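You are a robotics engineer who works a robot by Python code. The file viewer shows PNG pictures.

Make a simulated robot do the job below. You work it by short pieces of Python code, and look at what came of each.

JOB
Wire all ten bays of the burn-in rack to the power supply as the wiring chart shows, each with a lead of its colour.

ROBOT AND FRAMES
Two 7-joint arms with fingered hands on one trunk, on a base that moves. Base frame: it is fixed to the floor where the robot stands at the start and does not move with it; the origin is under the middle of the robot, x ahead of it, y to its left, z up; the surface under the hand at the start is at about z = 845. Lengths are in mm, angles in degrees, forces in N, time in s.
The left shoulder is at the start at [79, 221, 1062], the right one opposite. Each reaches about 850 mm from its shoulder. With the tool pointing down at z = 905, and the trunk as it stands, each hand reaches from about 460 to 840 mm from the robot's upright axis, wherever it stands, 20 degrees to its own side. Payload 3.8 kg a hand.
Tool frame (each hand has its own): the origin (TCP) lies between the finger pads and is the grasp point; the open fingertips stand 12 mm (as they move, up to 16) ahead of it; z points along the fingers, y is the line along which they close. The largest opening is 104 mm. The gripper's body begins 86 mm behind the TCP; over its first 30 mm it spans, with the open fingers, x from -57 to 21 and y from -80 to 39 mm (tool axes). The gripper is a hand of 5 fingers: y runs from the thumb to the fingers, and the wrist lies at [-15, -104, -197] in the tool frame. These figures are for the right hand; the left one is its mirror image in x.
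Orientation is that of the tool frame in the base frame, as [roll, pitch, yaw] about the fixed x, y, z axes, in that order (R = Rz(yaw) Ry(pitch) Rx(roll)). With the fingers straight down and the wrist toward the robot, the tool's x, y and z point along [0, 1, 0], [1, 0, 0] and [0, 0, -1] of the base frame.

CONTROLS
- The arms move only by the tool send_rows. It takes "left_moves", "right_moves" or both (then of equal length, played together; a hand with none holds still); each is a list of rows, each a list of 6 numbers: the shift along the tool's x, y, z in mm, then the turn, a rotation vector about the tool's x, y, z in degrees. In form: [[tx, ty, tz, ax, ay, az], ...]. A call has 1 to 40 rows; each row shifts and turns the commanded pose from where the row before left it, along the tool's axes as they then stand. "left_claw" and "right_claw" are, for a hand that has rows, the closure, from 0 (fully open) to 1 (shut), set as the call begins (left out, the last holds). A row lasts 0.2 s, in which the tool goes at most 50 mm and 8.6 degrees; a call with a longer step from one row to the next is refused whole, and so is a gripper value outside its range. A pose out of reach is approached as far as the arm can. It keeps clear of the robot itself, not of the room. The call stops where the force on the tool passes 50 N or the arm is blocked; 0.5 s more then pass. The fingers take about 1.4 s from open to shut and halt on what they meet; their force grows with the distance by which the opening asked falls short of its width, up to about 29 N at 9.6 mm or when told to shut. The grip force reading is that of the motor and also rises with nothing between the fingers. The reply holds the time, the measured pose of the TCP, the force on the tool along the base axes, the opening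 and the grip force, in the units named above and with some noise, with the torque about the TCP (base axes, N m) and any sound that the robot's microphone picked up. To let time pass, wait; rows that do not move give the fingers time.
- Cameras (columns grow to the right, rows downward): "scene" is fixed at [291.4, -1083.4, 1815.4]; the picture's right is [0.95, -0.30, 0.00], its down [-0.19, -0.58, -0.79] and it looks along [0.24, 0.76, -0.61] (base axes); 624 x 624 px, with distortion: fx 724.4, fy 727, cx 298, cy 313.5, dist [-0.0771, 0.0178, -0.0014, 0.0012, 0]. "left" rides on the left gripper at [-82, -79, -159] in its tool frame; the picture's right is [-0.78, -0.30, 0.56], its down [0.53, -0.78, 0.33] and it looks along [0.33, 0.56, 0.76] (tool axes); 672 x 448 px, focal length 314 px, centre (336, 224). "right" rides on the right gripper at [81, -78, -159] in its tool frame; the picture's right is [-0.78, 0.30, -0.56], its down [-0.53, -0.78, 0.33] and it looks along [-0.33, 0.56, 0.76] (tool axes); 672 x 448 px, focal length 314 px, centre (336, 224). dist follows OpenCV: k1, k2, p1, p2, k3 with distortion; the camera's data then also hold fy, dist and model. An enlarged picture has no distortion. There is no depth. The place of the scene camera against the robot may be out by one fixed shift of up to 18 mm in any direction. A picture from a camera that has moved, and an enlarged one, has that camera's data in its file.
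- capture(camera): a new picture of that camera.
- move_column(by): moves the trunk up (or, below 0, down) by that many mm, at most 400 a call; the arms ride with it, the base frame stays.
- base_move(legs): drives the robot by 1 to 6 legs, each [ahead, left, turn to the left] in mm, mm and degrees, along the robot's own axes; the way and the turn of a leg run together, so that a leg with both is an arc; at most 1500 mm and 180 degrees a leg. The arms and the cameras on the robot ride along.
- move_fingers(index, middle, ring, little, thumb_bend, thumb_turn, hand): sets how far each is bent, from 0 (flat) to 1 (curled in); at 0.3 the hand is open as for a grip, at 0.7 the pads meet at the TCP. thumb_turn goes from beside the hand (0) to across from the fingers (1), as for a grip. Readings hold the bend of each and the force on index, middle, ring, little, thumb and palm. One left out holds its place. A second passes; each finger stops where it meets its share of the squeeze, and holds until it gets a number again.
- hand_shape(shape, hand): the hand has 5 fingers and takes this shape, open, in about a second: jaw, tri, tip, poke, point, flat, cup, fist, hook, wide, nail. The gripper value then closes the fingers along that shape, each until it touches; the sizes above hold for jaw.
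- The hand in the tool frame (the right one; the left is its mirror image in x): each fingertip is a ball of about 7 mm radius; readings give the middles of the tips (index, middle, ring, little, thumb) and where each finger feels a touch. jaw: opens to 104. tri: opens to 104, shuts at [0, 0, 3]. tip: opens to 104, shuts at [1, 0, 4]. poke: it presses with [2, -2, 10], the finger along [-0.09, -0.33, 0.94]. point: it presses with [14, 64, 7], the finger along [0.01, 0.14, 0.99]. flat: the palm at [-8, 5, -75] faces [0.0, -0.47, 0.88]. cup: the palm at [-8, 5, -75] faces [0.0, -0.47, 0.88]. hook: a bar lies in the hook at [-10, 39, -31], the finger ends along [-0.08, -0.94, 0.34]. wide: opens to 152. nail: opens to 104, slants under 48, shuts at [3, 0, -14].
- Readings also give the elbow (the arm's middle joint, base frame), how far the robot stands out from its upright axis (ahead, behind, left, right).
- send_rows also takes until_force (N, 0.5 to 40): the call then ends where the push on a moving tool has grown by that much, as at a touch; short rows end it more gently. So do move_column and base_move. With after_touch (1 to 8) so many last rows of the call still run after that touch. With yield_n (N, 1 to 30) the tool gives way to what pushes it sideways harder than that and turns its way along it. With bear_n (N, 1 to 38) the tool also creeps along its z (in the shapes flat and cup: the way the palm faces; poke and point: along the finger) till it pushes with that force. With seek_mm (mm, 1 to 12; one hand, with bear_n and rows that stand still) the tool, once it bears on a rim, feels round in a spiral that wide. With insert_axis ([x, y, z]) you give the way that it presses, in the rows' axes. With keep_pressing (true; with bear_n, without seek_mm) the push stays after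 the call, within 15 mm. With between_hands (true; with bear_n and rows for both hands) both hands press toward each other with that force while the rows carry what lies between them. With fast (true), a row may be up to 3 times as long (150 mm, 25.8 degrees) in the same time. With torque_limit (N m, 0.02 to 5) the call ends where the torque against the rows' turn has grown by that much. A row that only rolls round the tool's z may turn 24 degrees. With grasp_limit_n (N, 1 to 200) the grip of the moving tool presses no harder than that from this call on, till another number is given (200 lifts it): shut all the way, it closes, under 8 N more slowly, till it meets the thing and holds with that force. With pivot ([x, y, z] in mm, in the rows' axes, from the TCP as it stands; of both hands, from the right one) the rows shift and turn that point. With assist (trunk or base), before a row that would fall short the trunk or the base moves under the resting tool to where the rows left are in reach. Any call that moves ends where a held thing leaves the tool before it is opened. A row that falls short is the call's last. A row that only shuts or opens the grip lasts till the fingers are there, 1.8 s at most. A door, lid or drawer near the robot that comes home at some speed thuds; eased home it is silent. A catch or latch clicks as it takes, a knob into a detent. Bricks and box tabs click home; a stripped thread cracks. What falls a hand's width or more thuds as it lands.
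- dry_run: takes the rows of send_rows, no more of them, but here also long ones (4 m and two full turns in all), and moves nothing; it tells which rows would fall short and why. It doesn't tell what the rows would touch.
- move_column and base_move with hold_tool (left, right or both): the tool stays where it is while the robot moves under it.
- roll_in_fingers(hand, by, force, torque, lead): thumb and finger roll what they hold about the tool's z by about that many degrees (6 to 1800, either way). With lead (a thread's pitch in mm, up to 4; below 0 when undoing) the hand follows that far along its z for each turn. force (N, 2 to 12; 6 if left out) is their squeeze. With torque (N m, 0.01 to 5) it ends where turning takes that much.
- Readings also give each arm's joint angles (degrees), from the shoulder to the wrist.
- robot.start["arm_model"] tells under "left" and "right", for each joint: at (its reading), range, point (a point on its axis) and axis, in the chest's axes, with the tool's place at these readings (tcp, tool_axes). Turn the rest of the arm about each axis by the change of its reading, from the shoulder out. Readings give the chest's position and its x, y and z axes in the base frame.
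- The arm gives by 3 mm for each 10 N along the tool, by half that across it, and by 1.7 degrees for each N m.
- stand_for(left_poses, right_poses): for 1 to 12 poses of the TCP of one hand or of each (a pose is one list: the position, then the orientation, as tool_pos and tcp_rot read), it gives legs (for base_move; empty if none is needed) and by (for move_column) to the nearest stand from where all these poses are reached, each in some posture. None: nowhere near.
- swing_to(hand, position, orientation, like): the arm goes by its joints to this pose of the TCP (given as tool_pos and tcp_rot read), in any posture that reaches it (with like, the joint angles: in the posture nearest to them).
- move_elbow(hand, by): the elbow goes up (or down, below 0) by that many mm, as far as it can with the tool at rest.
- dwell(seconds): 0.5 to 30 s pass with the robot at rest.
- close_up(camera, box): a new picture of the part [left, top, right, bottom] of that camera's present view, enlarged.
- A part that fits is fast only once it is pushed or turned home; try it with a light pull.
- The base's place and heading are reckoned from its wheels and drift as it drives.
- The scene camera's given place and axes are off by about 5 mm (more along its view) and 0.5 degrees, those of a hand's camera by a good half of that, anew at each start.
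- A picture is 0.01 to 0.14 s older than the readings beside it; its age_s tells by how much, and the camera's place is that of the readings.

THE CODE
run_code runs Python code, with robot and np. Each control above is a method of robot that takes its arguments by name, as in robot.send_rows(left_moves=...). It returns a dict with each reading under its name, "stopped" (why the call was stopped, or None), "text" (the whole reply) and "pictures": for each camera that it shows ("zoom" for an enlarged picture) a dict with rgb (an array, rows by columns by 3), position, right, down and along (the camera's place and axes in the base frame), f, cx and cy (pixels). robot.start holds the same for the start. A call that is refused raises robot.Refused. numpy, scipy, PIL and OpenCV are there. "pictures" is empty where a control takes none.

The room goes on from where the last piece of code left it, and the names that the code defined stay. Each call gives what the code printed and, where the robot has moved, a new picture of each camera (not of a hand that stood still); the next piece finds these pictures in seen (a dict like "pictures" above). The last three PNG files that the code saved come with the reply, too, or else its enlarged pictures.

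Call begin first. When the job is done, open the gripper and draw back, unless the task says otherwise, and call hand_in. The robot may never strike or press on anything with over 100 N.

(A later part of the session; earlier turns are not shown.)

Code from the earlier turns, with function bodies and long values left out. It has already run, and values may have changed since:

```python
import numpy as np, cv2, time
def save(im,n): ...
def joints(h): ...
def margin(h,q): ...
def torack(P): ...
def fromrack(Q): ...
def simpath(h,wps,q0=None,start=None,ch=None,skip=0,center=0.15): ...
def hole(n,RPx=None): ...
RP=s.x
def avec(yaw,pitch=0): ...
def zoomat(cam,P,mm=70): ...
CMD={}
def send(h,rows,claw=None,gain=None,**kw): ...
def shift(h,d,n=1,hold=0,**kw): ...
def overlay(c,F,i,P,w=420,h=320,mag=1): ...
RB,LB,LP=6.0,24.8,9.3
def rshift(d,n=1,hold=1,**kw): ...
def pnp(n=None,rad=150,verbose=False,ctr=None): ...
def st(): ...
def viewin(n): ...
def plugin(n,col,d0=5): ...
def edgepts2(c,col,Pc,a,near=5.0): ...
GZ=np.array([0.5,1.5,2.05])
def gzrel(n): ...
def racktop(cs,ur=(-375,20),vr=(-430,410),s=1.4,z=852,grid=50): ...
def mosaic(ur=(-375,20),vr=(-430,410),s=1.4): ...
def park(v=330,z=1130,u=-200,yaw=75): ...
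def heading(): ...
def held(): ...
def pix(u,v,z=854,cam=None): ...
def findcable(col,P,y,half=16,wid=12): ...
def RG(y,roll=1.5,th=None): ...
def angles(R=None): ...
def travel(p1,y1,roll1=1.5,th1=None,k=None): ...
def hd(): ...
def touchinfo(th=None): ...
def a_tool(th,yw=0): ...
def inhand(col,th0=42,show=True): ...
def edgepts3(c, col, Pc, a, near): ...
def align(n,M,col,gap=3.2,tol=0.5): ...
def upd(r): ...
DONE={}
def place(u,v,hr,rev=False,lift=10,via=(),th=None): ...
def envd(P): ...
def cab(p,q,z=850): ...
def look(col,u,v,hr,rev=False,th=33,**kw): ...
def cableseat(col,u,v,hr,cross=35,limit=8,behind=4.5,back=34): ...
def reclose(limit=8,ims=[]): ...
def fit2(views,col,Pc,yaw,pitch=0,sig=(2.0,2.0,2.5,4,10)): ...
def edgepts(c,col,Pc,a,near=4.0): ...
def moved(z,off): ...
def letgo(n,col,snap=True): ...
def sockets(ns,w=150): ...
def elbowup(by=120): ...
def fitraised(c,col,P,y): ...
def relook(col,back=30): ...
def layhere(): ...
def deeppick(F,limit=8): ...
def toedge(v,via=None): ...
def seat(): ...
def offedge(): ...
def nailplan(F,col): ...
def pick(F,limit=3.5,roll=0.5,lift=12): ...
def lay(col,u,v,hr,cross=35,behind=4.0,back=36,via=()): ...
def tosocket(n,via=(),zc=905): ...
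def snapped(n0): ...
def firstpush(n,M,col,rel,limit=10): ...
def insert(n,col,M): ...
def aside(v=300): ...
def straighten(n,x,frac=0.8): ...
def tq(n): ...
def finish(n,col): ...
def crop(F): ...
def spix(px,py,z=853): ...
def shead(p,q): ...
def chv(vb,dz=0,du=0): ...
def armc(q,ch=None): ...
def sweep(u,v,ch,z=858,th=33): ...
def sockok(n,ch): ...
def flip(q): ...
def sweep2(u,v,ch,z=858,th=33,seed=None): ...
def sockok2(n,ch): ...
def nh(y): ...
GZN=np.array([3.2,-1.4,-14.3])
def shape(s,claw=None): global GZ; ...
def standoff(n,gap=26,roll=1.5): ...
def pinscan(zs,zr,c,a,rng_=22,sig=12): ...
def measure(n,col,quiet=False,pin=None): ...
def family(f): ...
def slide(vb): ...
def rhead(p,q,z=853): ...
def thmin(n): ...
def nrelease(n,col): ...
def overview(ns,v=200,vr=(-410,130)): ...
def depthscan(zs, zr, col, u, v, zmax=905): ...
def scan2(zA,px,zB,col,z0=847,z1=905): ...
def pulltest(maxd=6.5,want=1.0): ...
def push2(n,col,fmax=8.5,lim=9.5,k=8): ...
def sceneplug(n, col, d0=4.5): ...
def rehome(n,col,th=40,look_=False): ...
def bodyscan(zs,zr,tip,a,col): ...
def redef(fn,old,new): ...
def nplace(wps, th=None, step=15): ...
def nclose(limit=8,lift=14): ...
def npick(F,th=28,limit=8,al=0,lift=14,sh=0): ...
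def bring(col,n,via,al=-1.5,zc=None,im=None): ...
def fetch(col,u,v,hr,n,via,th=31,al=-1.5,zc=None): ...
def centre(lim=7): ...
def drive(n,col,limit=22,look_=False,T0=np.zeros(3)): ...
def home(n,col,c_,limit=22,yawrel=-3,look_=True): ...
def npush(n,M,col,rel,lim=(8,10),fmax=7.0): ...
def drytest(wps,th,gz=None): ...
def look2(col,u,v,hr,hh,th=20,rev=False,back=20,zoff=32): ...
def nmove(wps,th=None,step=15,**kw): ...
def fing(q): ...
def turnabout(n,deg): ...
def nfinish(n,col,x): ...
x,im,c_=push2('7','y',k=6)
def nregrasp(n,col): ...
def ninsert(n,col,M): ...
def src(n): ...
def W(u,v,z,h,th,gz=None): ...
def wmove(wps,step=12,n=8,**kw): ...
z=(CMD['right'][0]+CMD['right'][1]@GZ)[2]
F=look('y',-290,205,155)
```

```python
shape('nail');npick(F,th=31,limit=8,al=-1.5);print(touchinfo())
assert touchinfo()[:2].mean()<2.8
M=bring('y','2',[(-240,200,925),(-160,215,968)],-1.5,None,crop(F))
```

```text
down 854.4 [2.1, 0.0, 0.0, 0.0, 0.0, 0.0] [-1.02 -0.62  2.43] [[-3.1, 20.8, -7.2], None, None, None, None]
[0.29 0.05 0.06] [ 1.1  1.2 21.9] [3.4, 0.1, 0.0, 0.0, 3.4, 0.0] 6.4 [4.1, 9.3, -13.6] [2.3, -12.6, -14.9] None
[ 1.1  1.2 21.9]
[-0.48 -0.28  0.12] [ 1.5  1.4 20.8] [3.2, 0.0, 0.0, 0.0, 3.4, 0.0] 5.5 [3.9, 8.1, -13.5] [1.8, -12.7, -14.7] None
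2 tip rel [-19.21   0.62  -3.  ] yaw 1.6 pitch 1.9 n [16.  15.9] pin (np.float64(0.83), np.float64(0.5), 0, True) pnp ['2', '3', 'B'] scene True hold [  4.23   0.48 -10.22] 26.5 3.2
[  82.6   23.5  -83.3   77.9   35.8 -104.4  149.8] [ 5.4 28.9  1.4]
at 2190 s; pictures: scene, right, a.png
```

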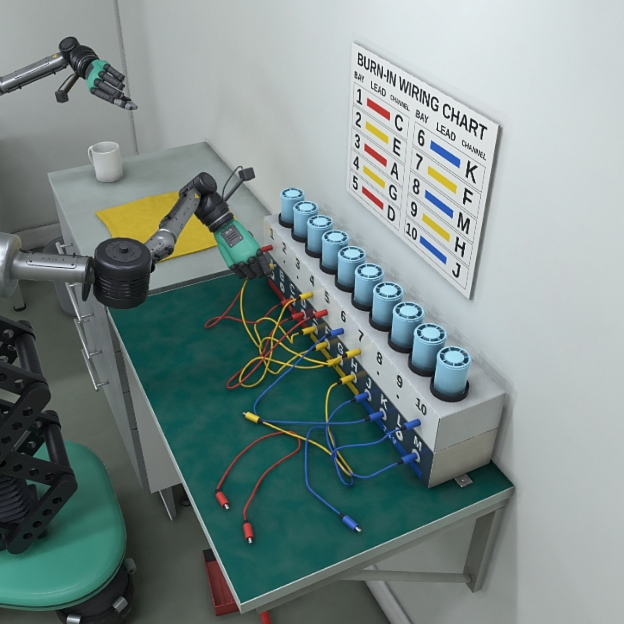

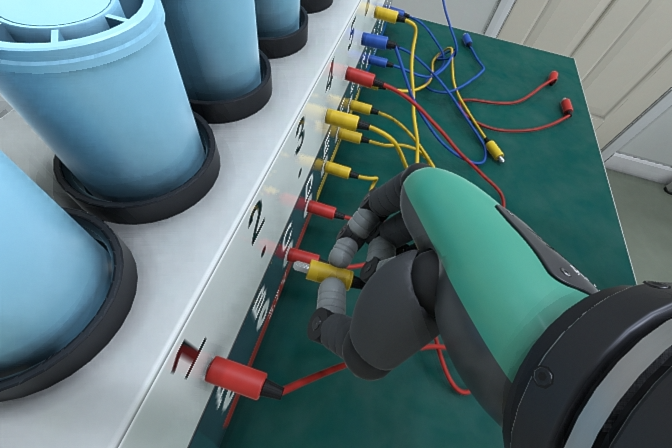

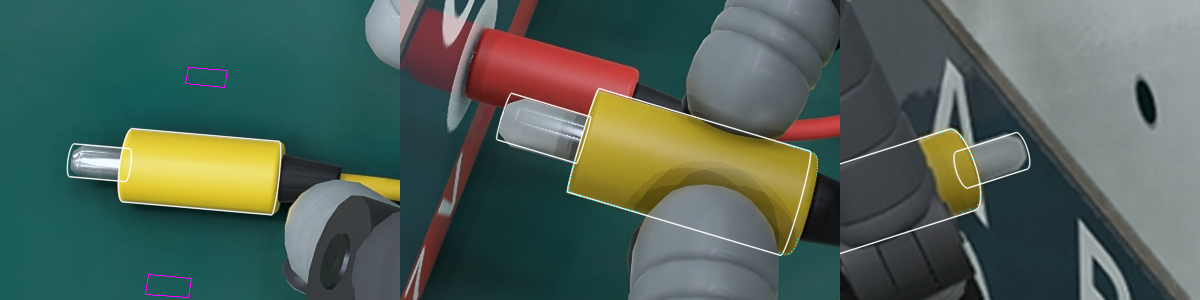

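```python
print(margin('right',joints('right')))
ninsert('2','y',M);print(DONE)
overview(['1','2','4','E'],v=380,vr=(-100,410))
```

```text
10.599999999999994
align [[-6.4, -0.9, 0.1], [-3.2, 0.4, 0.5], [-3.4, 0.2, 0.6]]
pitch 2.1 turned 7.1 lifted 0.0
code48:15: RuntimeWarning: divide by zero encountered in scalar divide
  if A/(4*np.pi*np.sqrt(ev[0]*ev[1]))<0.94 or not 0.8<np.sqrt(ev[1]/ev0[1])<1.25:continue
code48:14: RuntimeWarning: Degrees of freedom <= 0 for slice
  yy,xx=np.nonzero(m);ev=np.linalg.eigvalsh(np.cov(xx,yy))
numpy/lib/_function_base_impl.py:2914: RuntimeWarning: divide by zero encountered in divide
  c *= np.true_divide(1, fact)
numpy/lib/_function_base_impl.py:2914: RuntimeWarning: invalid value encountered in multiply
  c *= np.true_divide(1, fact)
   ([-2.7, 0.7, -0.1], [3.1, 3.4, 21.4], [-22.6, 0.5, 3.2])
   ([-1.9, -0.5, 0.0], [4.2, 3.3, 21.4], [-23.4, 0.5, 5.8])
   ([-3.0, 0.2, 0.1], [5.6, 3.9, 20.9], [-21.6, 1.4, 3.6])
   ([-4.2, 0.8, 0.0], [5.3, 2.8, 22.2], [-22.3, 0.3, 6.0])
   ([-5.1, -0.5, -0.1], [4.8, 2.8, 21.8], [-18.7, -0.9, 5.7])
   ([-5.6, -0.6, -0.2], [5.1, 3.2, 21.8], [-18.4, 0.6, 5.0])
   ([-5.7, 0.1, -0.7], [4.9, 5.2, 21.5], [-17.1, 0.0, 6.2])
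   ([-5.4, -0.7, -1.0], [5.2, 6.5, 21.8], [-14.5, 0.6, 6.7])
depth [ 1.69  2.68 -4.81]
first pull test True [-0.1, 2.0]
re-push [-2.05 -0.04  0.04]
hanging [ 2.99 -0.26 -3.28] [-18.67   0.09   1.15]
[-0.32  0.03  0.15] [ 0.1  0.7 20.5] [6.1, 0.1, 0.0, 0.1, 7.0, 0.0] 5.4 [4.2, 7.3, -12.9] [1.6, -13.2, -14.5] None
plug centre z -0.6
   ([-4.7, 0.0, -1.1], [0.8, 0.6, 20.5], [2.4, 0.6, -4.2], [38.0, 14.0])
   ([-5.8, -0.2, 0.1], [0.8, 0.9, 20.5], [2.5, 0.4, -4.2], [21.0, -3.0])
   ([-8.2, 0.4, -0.2], [0.9, 2.0, 20.3], [2.8, 1.4, -4.4], [-8.0, -19.0])
   ([-9.3, -0.3, -0.4], [0.4, 2.6, 20.3], [3.2, 0.9, -4.6], [3.0, 15.0])
pull test True [-5.3, -3.4, -2.0, -0.7, 1.5]
scene sees plug 1.0
half in [3.75 1.74 0.37] [-17.94  -0.6   -0.13]
   touch [ 1.2 -0.1 23.6]
   pinch at [-22.14  -0.05  -0.57]
SOUND ['heard: snap']
regrip [-0.1  1.1 20.2] snap True max -15.1
pull 2.7 then [9.6  3.08 2.71]
{'E': ('y', True, np.float64(9.2)), '1': ('r', True, np.float64(7.4)), 'F': ('y', True, np.float64(9.4)), 'D': ('r', True, np.float64(9.5)), 'G': ('y', True, np.float64(9.4)), '4': ('y', True, np.float64(9.4)), 'J': ('b', True, np.float64(9.7)), 'M': ('b', True, np.float64(8.6)), '10': ('b', True, np.float64(9.2)), 'H': ('y', True, np.float64(9.3)), '7': ('y', True, np.float64(9.7)), '5': ('r', True, np.float64(9.3)), 'K': ('b', True, np.float64(9.4)), '6': ('b', True, np.float64(9.8)), '2': ('y', True, np.float64(9.6))}
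at 2251 s; pictures: scene, right, a.png
```

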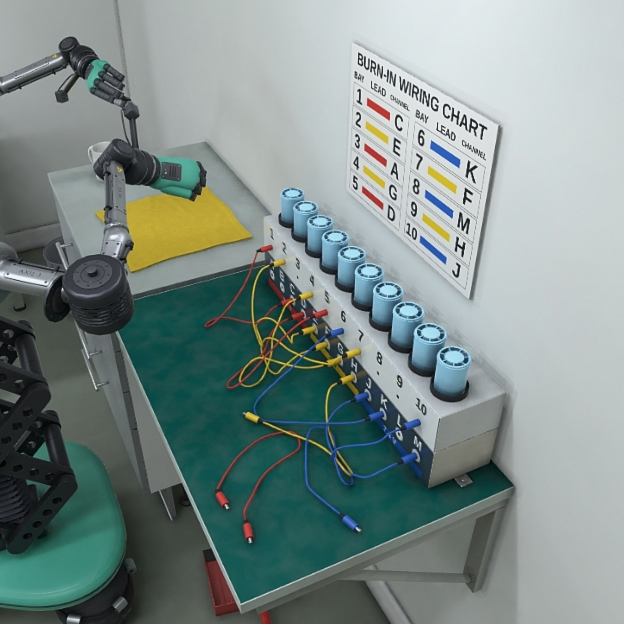

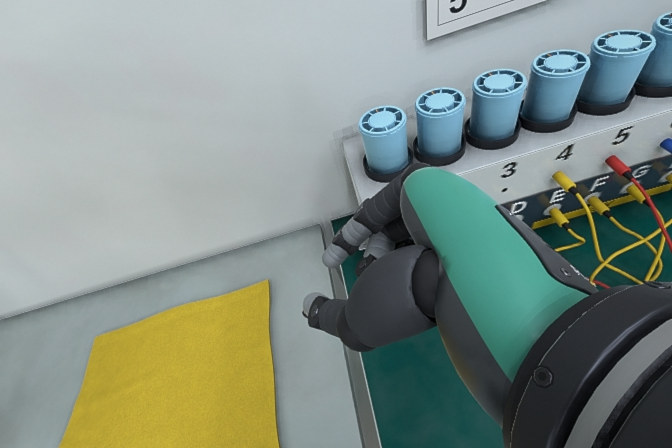

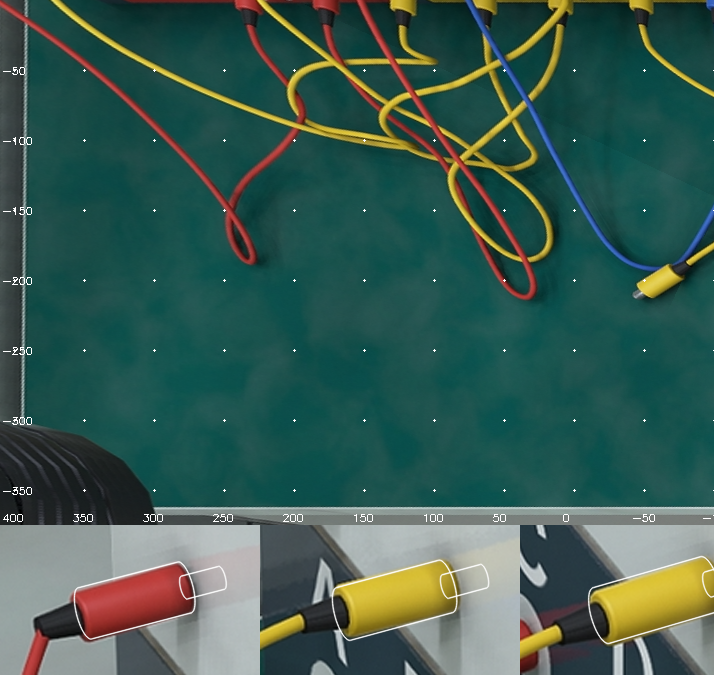

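```python
slide(170)
F=look2('y',-200,-62,125,125,th=25)
save(np.hstack([crop(F)]),'a.png');save(zoomat('right',fromrack([-190,-80,853]),200)['rgb'],'b.png')
```

```text
base None [-3.6, 2.8, 6.5] [-677.27  170.24    0.  ]
locate ['3', 'B', '9'] [-0.79  2.08  0.   -2.42] rms 0.36
[ 0.05  1.28 -0.13 -2.42]
look [-202.92  -61.49  853.  ] hand heading 122.1 inl 0.86
nails: along -1.5 open 29 shift 0 clear 3.2 between 1 raised 0.0
at 2260 s; pictures: scene, right, left, a.png, b.png
```

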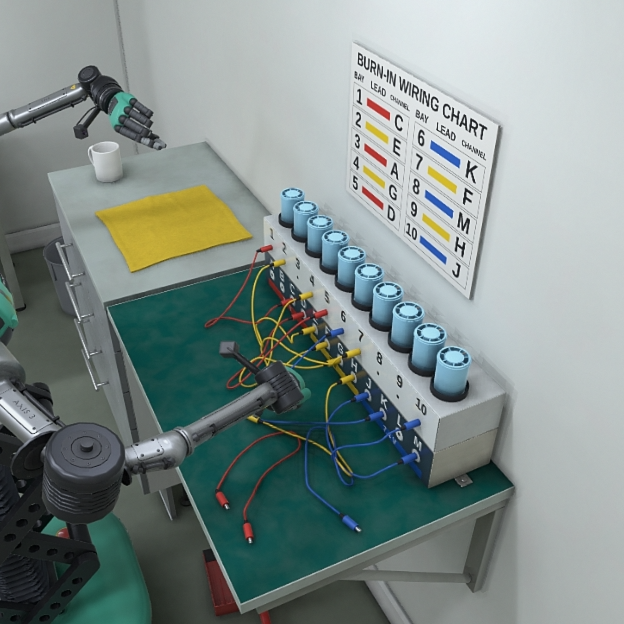

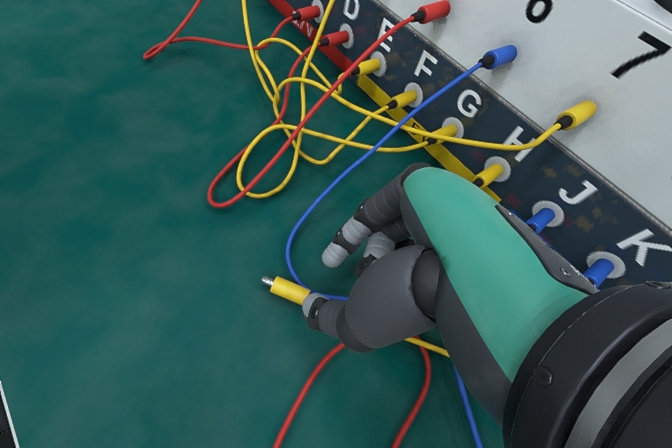

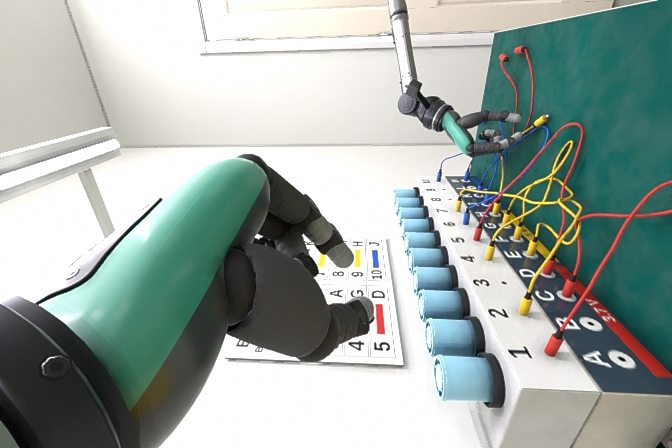

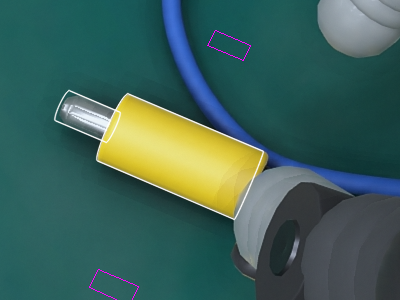

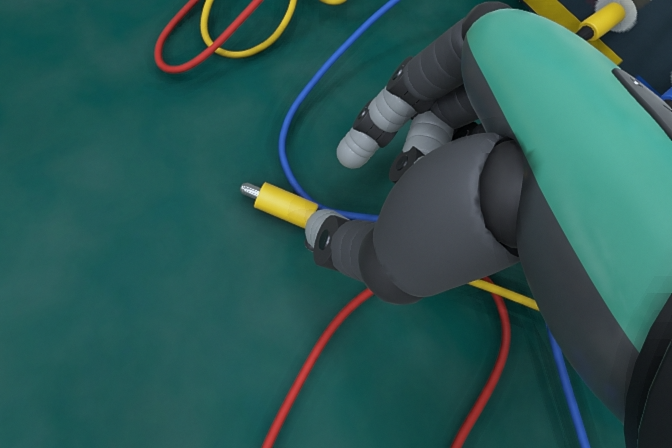

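```python
F['th']=22;F['plan']=(1.5,27,0,3)
pick(F,limit=3.5,lift=10)
a=zoomat('right',CMD['right'][0],80)['rgb']
ok=wmove([(-235,-50,866,128,20),(-272,-42,865,138,15)],step=10)
save(np.hstack([a,zoomat('right',CMD['right'][0],200)['rgb']]),'a.png')
```

```text
down z 857.9 [0.0, 0.0, 0.0, 0.0, 2.5, 0.0]
[ 0.11  0.09 -0.3 ] [ 2.   2.9 20.1] [4.3, 0.0, 0.0, 0.0, 4.4, 0.1] 0.0 [1.5, 7.4, 4.8] [0.1, -12.7, 3.7] None
[-272.  -44.  866.] [ 0.6 -0.8 -0.3] True |
at 2269 s; pictures: scene, right, a.png
```

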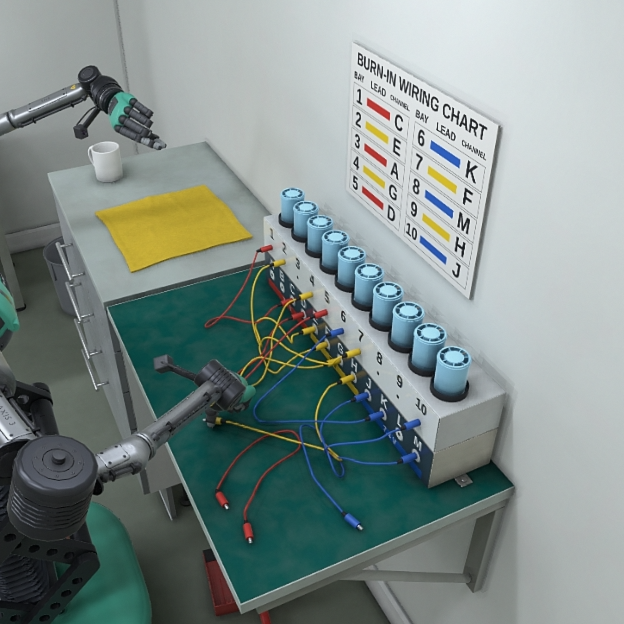

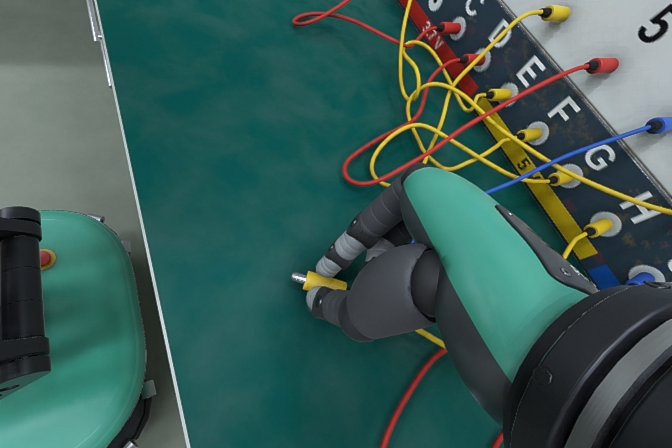

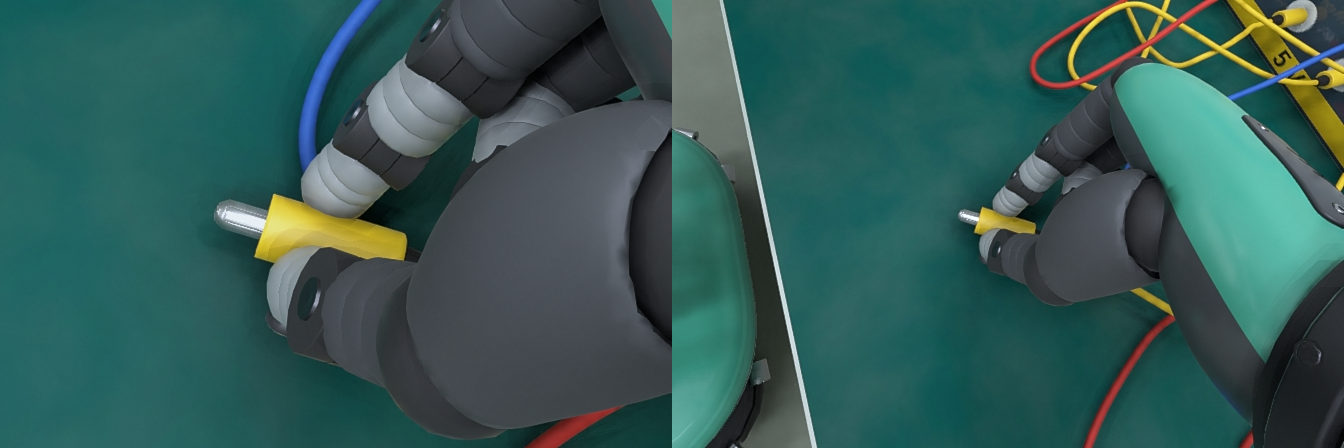

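```python
def setd():
    z=(CMD['right'][0]+CMD['right'][1]@GZ)[2];shift('right',[0,0,859-z],n=2);shift('right',[0,0,-5],n=4,until_force=1.5)
    send('right',[[0]*6]*3,claw=0.81);shift('right',[0,0,40],n=2)
wmove([(-268,-46,864,135,15)]);setd()
F=look('y',-265,-49,130);save(crop(F),'a.png');save(zoomat('scene',fromrack([-150,-170,870]),330)['rgb'],'b.png')
```

```text
[-268.  -48.  866.] [-0.1  0.2  0.2] True | look [-264.56  -53.06  853.  ] hand heading 136.9 inl 0.93
nails: along 0 open 20 shift 0 clear 20 between 0 raised 0.0
at 2277 s; pictures: scene, right, a.png, b.png
```

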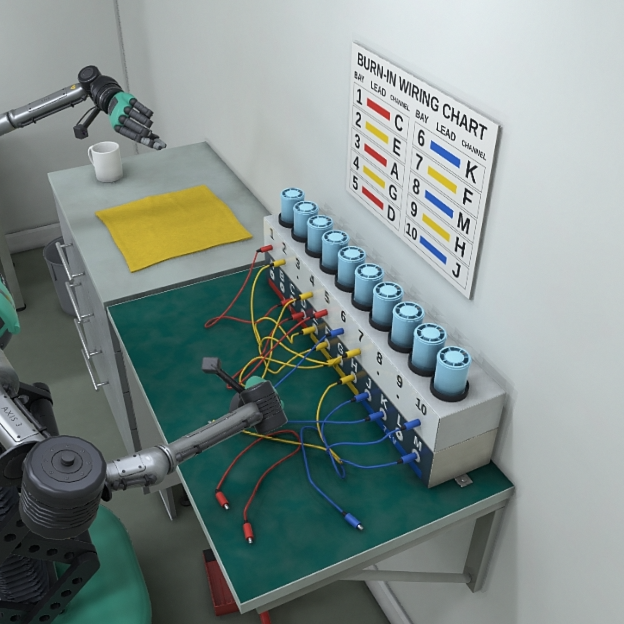

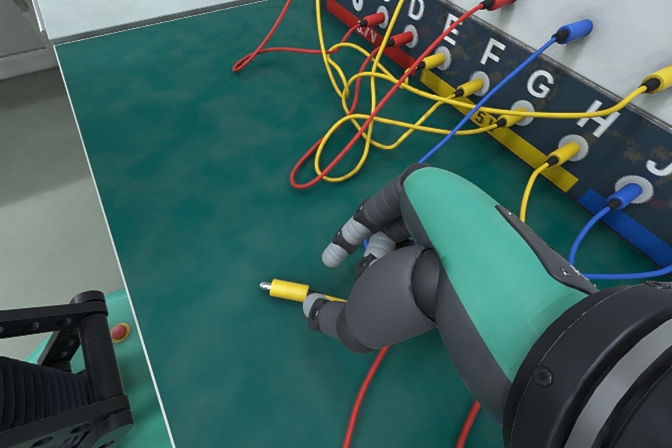

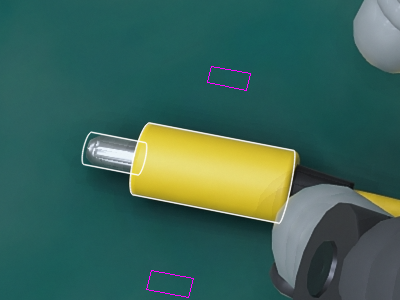

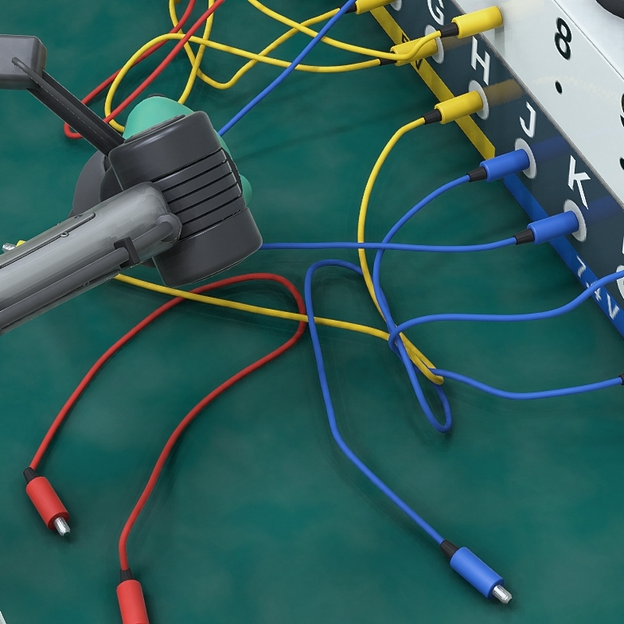

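```python
a=zoomat('scene',fromrack([-150,-160,852]),110)['rgb'];b=zoomat('scene',fromrack([-115,-225,856]),120)['rgb'];save(np.hstack([a,b]),'a.png')
```

```text
at 2277 s; pictures: a.png
```

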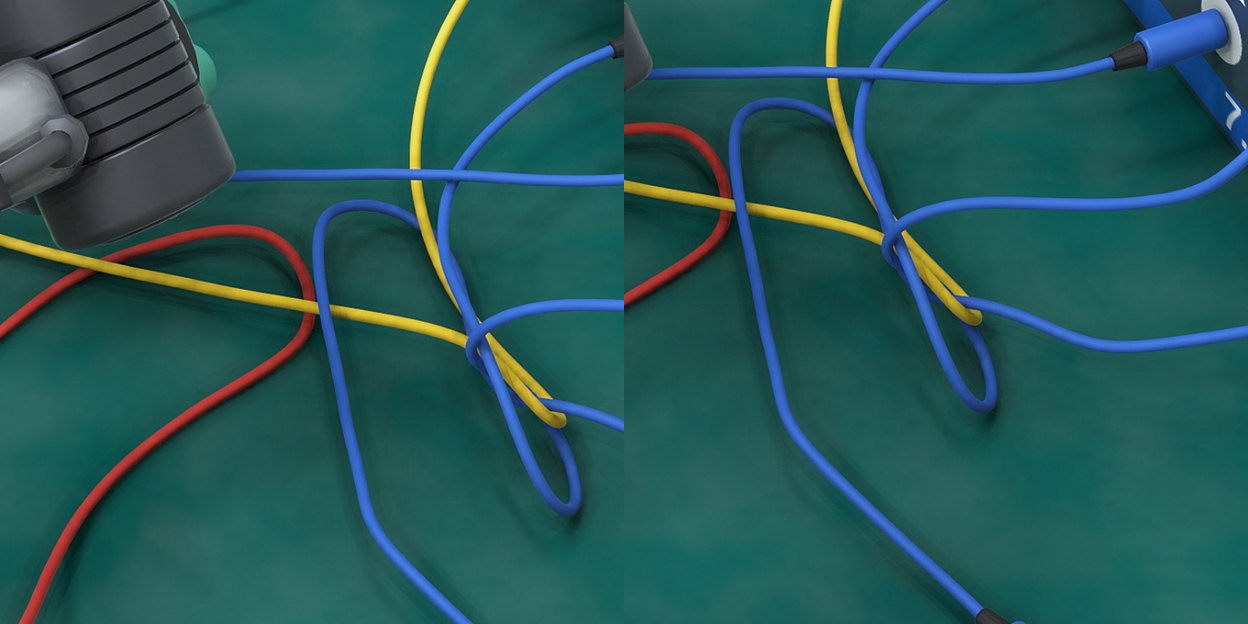

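```python
shape('nail');npick(F,th=31,limit=8,al=-1.5);print(touchinfo())
assert touchinfo()[:2].mean()<2.8
M=bring('y','9',[(-235,-110,925),(-160,-205,972)],-1.5,None,crop(F))
```

```text
down 852.8 [2.7, 0.1, 0.1, 0.0, 0.0, 0.0] [-0.17  0.48  2.84] [[-2.5, 20.4, -8.2], None, None, None, None]
[-0.    0.12  0.1 ] [ 0.9  2.5 21.8] [3.1, 0.0, 0.1, 0.1, 3.2, 0.1] 5.9 [3.1, 8.8, -12.9] [2.6, -13.0, -15.6] None
[ 0.9  2.5 21.8]
[-0.27  0.24  0.19] [ 2.8  2.4 20.8] [3.4, 0.1, 0.0, 0.1, 3.4, 0.0] 6.0 [4.1, 7.8, -14.6] [2.8, -13.0, -15.2] None
9 tip rel [-21.87  -0.87   0.59] yaw 0.0 pitch 4.2 n [28.   3.5] pin (np.float64(0.89), np.float64(-4.5), 0.6, True) pnp ['8', '9', 'L'] scene True hold [  2.32   0.34 -11.87] 24.5 2.1
[ 73.7  50.  -69.7  83.3  31.4 -89.8 131.7] [ 5.2 29.   1.5]
at 2295 s; pictures: scene, right, a.png
```

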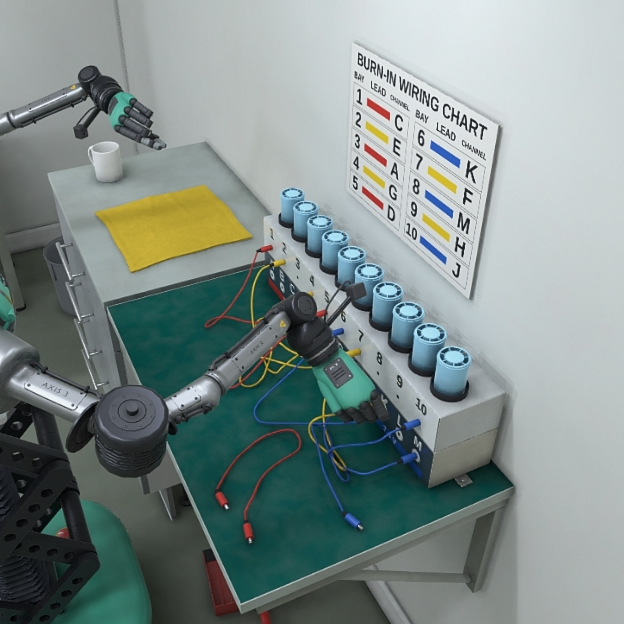

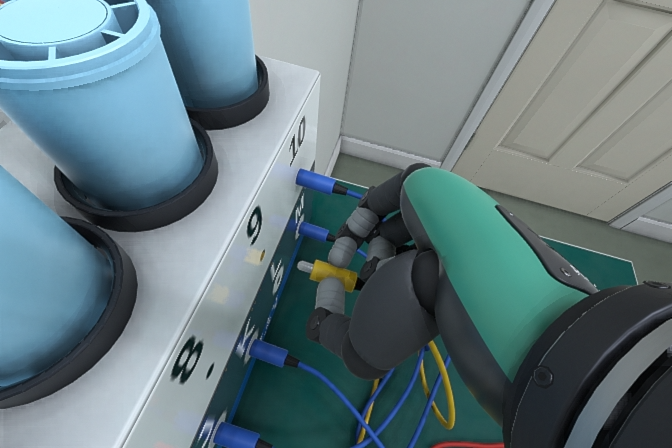

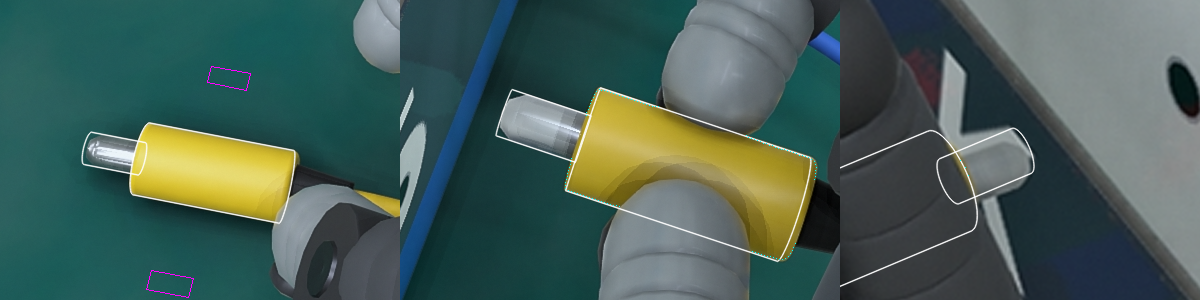

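```python
ninsert('9','y',M);print(DONE['9'])
overview(['9','10','H','M'],v=150)
```

```text
align [[-5.9, 1.0, 0.6], [-3.2, -0.2, -0.1]]
pitch 5.5 turned 10.5 lifted 0.0
   ([-1.3, -0.1, -0.2], [4.0, 2.7, 20.8], [-20.8, 2.2, 1.5])
   ([-1.0, -0.9, -0.2], [3.4, 2.8, 20.8], [-22.0, 0.2, 5.5])
   ([-2.9, 0.2, 0.4], [4.3, 2.8, 20.8], [-20.2, 0.8, 5.4])
   ([-4.1, -0.1, 0.3], [5.6, 1.9, 19.6], [-21.2, 0.9, 5.8])
   ([-5.6, -0.1, -0.1], [3.3, 2.4, 22.5], [-19.6, 0.8, 4.9])
   ([-6.7, -0.7, -0.2], [4.7, 3.1, 21.4], [-19.1, 0.2, 6.2])
   ([-6.8, 0.0, -0.7], [5.6, 6.0, 21.6], [-15.7, 0.2, 6.0])
depth [0.66 5.17 1.59]
pull test True [-1.3, 1.2, 1.9]
Traceback (most recent call last):
  File "code241", line 1, in <module>
    ninsert('9','y',M);print(DONE['9'])
    ~~~~~~~^^^^^^^^^^^
  File "code212", line 24, in ninsert
    nfinish(n,col,x)
    ~~~~~~~^^^^^^^^^
RuntimeError: not started
at 2308 s; pictures: scene, right, a.png
```

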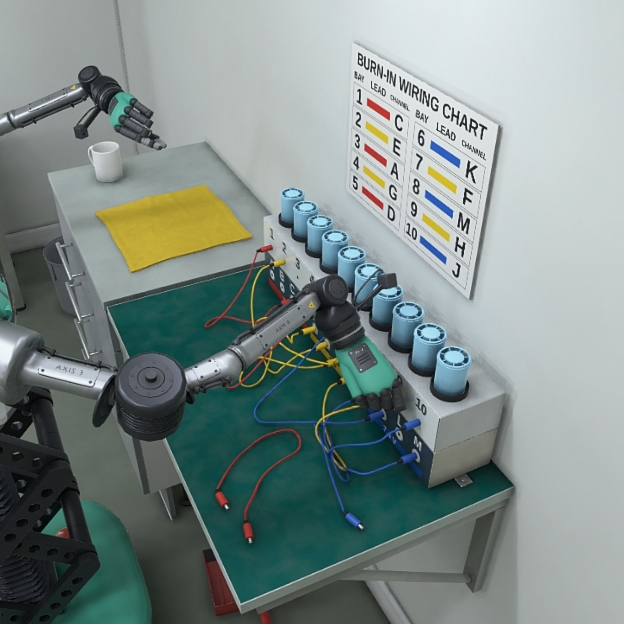

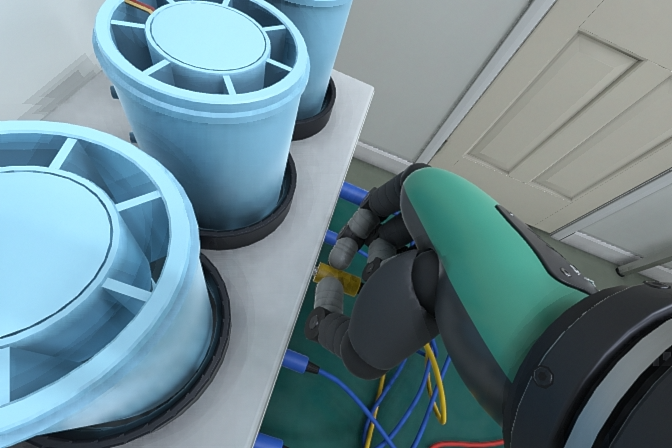

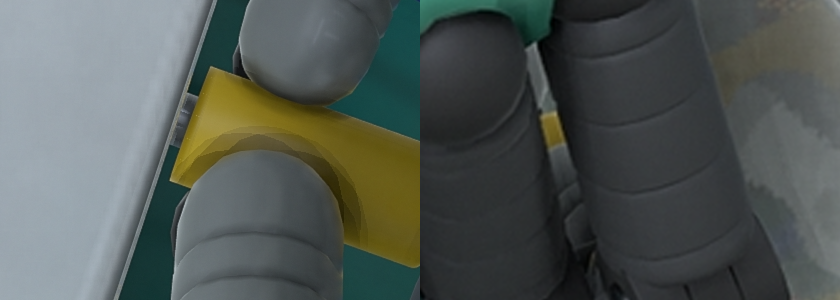

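```python
x,im,c_=nregrasp('9','y');nfinish('9','y',x);print(DONE['9'])
overview(['9','10','H','M'],v=150)
```

```text
re-push [-3.17  0.03 -0.31]
hanging [ 2.51 -3.78 15.12] [-18.44   1.3   -5.33]
Traceback (most recent call last):
  File "code242", line 1, in <module>
    x,im,c_=nregrasp('9','y');nfinish('9','y',x);print(DONE['9'])
            ~~~~~~~~^^^^^^^^^
  File "code212", line 6, in nregrasp
    if x[0]<1.5 or np.hypot(cr[1],cr[2])>5: save(np.hstack([im,viewin(n)]),'a.png');raise RuntimeError('plug not in')
                                                                                    ^^^^^^^^^^^^^^^^^^^^^^^^^^^^^^^^^
RuntimeError: plug not in
at 2313 s; pictures: scene, right, a.png
```

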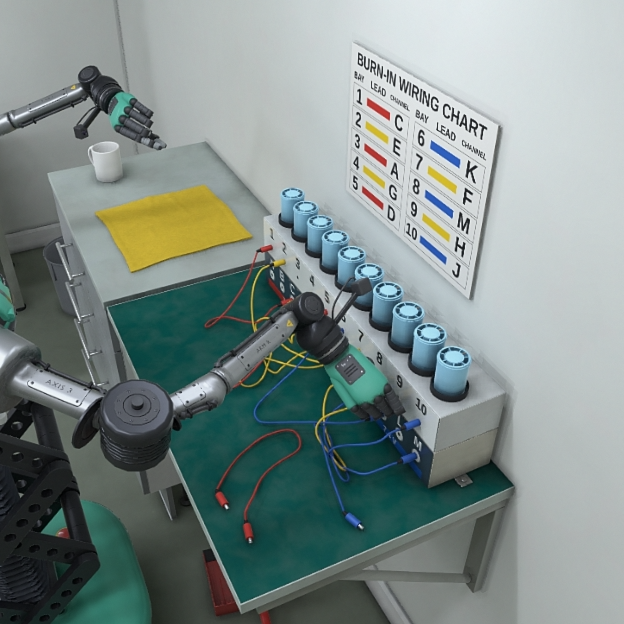

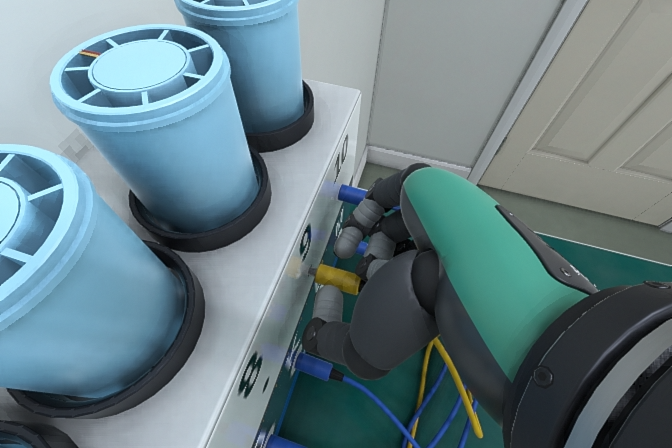

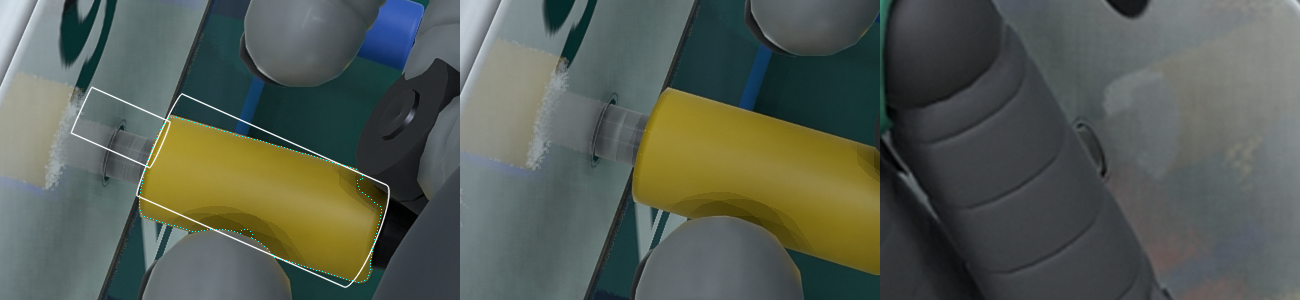

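```python
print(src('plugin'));st()
ims=[]
for i in range(3):
    send('right',[[0]*6]);x,im,c_=plugin('9','y',4);print(x,torack(c_)-torack(hole('9')),gzrel('9'));ims.append(im)
save(np.hstack(ims),'a.png')
```

```text
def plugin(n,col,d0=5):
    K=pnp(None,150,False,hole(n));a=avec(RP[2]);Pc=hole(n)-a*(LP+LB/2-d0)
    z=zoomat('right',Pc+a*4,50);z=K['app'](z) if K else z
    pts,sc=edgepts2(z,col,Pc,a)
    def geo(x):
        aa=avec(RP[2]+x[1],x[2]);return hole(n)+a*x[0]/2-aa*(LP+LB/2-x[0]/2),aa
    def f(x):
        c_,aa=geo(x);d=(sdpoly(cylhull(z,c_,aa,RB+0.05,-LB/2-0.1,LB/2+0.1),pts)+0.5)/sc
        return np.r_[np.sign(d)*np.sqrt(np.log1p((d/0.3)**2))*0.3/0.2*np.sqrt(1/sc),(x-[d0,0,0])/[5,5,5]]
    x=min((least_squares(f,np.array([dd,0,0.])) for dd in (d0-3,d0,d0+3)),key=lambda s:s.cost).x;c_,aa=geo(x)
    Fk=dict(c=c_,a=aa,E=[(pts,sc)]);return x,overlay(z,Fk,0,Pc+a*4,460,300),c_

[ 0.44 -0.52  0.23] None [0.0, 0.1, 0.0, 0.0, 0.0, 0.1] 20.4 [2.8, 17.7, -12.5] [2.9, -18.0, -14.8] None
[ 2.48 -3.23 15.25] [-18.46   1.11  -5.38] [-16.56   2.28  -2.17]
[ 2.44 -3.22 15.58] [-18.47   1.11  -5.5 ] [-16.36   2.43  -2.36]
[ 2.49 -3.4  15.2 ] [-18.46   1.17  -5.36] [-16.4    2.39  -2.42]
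at 2314 s; pictures: scene, a.png
```

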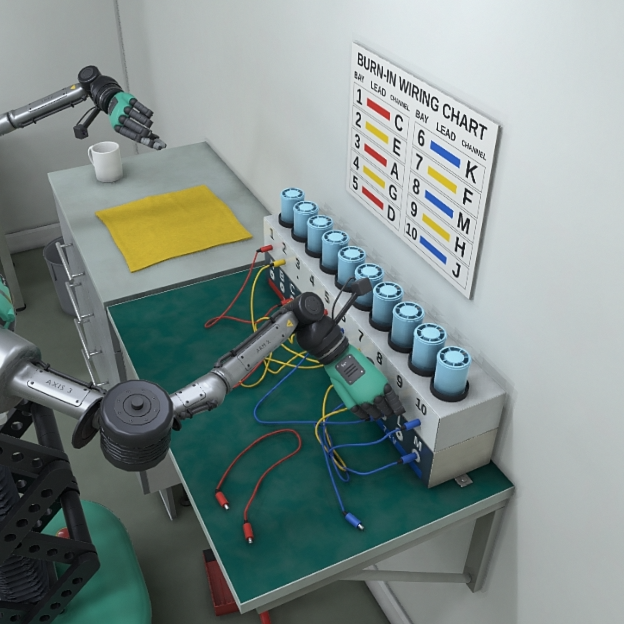

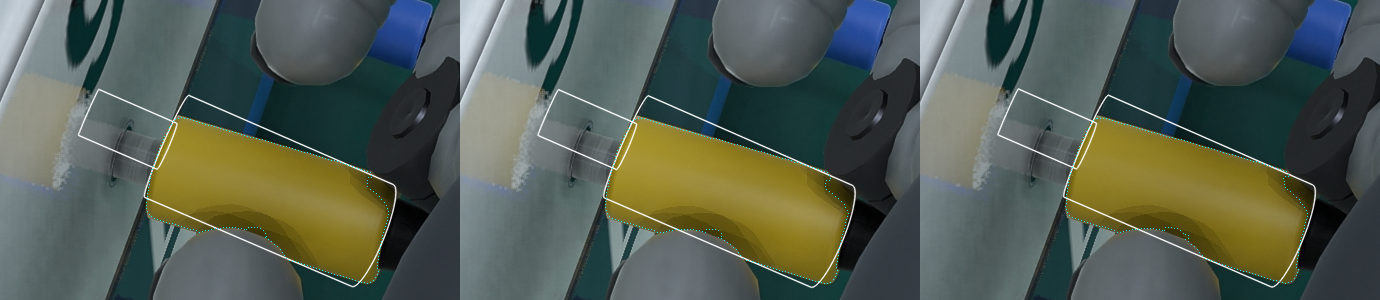

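```python
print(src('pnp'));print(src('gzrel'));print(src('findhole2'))
K=pnp(None,150,True,hole('9'));print(K and K['ks'])
print('cmd',torack(CMD['right'][0]+CMD['right'][1]@GZ)-torack(hole('9')))
z=zoomat('right',hole('9')-avec(RP[2])*12,50);a=avec(RP[2]);Fk=dict(c=hole('9')-a*(LP+LB/2-4.5),a=a,E=[(np.zeros((0,2)),1)])
save(np.hstack([overlay(z,Fk,0,hole('9')-a*12,460,300),cv2.resize(zoomat('right',hole('9'),200)['rgb'],(450,300))]),'a.png')
```

```text
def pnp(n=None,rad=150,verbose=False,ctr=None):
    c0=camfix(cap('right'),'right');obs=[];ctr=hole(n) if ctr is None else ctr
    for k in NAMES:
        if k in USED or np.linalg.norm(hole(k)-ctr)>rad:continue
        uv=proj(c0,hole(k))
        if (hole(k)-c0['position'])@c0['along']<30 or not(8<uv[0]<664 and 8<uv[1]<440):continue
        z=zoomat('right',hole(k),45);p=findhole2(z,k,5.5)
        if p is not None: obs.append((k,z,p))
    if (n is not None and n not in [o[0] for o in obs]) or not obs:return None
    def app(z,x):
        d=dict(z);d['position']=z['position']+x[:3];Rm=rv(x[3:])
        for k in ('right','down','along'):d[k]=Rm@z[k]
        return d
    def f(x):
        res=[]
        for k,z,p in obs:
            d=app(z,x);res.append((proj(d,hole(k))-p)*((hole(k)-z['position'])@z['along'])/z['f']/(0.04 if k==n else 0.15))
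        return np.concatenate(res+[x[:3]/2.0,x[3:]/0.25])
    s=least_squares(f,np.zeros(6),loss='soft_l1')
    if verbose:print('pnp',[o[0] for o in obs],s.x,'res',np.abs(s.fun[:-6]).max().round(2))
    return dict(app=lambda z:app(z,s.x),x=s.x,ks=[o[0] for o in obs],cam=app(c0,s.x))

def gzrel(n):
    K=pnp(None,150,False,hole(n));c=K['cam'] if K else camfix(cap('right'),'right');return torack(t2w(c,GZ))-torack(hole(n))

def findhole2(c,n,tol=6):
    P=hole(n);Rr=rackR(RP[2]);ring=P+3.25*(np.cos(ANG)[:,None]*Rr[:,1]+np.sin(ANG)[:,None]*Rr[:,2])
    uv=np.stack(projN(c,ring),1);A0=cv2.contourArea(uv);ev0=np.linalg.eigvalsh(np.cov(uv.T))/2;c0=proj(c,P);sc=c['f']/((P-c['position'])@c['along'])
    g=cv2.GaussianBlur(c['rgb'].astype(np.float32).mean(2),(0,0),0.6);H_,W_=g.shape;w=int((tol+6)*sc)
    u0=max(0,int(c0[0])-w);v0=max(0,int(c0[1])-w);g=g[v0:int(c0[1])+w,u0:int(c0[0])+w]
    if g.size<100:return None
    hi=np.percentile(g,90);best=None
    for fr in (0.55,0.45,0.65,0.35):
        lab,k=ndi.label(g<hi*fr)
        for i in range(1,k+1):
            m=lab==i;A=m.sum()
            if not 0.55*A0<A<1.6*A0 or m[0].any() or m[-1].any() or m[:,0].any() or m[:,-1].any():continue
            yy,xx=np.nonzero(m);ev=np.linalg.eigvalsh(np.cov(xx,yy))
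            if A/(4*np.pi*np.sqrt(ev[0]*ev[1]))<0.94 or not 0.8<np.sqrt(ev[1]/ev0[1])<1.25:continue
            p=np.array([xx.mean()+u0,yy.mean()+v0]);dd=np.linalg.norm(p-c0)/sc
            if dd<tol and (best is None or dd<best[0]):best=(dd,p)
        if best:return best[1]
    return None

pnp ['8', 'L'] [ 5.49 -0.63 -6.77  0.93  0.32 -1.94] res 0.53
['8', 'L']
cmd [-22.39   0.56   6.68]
at 2314 s; pictures: a.png
```

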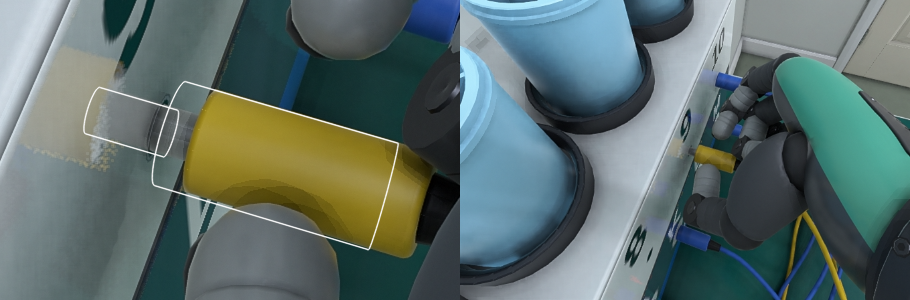

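```python
SKIP={'L'}
redef(pnp,"if k in USED or","if k in USED or k in SKIP or")
K=pnp(None,150,True,hole('9'))
x,im,c_=plugin('9','y',4);print(x,torack(c_)-torack(hole('9')),gzrel('9'));save(im,'a.png')
```

```text
pnp ['8'] [ 2.74  0.97  0.32  0.04 -0.08  0.01] res 0.07
[ 3.77 -2.21 -2.78] [-17.89   0.76   0.96] [-15.66   2.15   5.88]
at 2314 s; pictures: a.png
```

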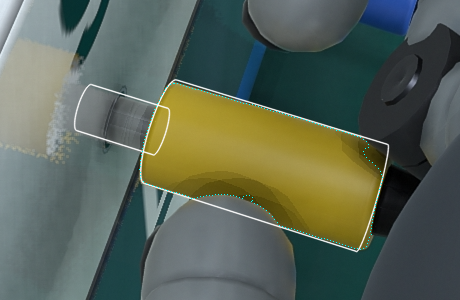

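```python
rshift([-10,0,10],n=1,hold=0);rshift([-20,0,14],n=1,hold=0)
rehome('9','y');print(DONE['9'])
overview(['9','10','H','M'],v=150)
```

```text
scene sees plug 0.97
half in [4.15 1.15 0.46] [-17.55  -0.39  -0.16]
   touch [-3.  -2.6 20.1]
   touch [-1.4 -0.4 22.2]
   touch [ 1.6  0.1 20.6]
   pinch at [-20.65  -1.32   4.3 ]
regrip [ 0.3 -1.  21. ] snap False max -17.0
    ([-5.0, -0.8, 0.5], [-6.0, 25.0], 1.8, [0.7, 0.4, 20.5])
    ([-7.4, 0.3, 0.5], [9.0, -19.0], 2.3, [0.7, 1.6, 19.2])
    ([-8.9, -0.6, 1.1], [-20.0, -17.0], 2.3, [0.5, 1.0, 19.2])
    ([-12.0, -0.0, -0.2], [-46.0, -32.0], 2.3, [0.3, 1.4, 18.6])
    ([-14.8, -0.5, 1.2], [-40.0, -16.0], 2.3, [1.4, 1.8, 18.6])
    ([-16.4, -0.5, 0.7], [-52.0, -8.0], 2.3, [0.6, 1.8, 18.6])
    ([-17.0, -0.3, 0.6], [-42.0, 18.0], 2.3, [1.1, 1.4, 18.6])
    ([-15.3, -0.3, 2.1], [-13.0, -115.0], 7.9, [1.4, -0.8, 17.7])
    ([-12.1, -1.7, 4.2], [89.0, -32.0], 6.8, [0.9, 1.3, 17.7])
    ([-10.0, -2.3, 6.6], [92.0, -31.0], 4.2, [7.4, 7.2, 8.9])
Traceback (most recent call last):
  File "code246", line 2, in <module>
    rehome('9','y');print(DONE['9'])
    ~~~~~~^^^^^^^^^
  File "code160", line 13, in rehome
    home(n,col,c_,look_=look_)
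    ~~~~^^^^^^^^^^^^^^^^^^^^^^
  File "code176", line 21, in drive
    if not snapped(n0): save(viewin(n),'a.png');raise RuntimeError('no snap')
                                                ^^^^^^^^^^^^^^^^^^^^^^^^^^^^^
RuntimeError: no snap
at 2344 s; pictures: scene, right, a.png
```

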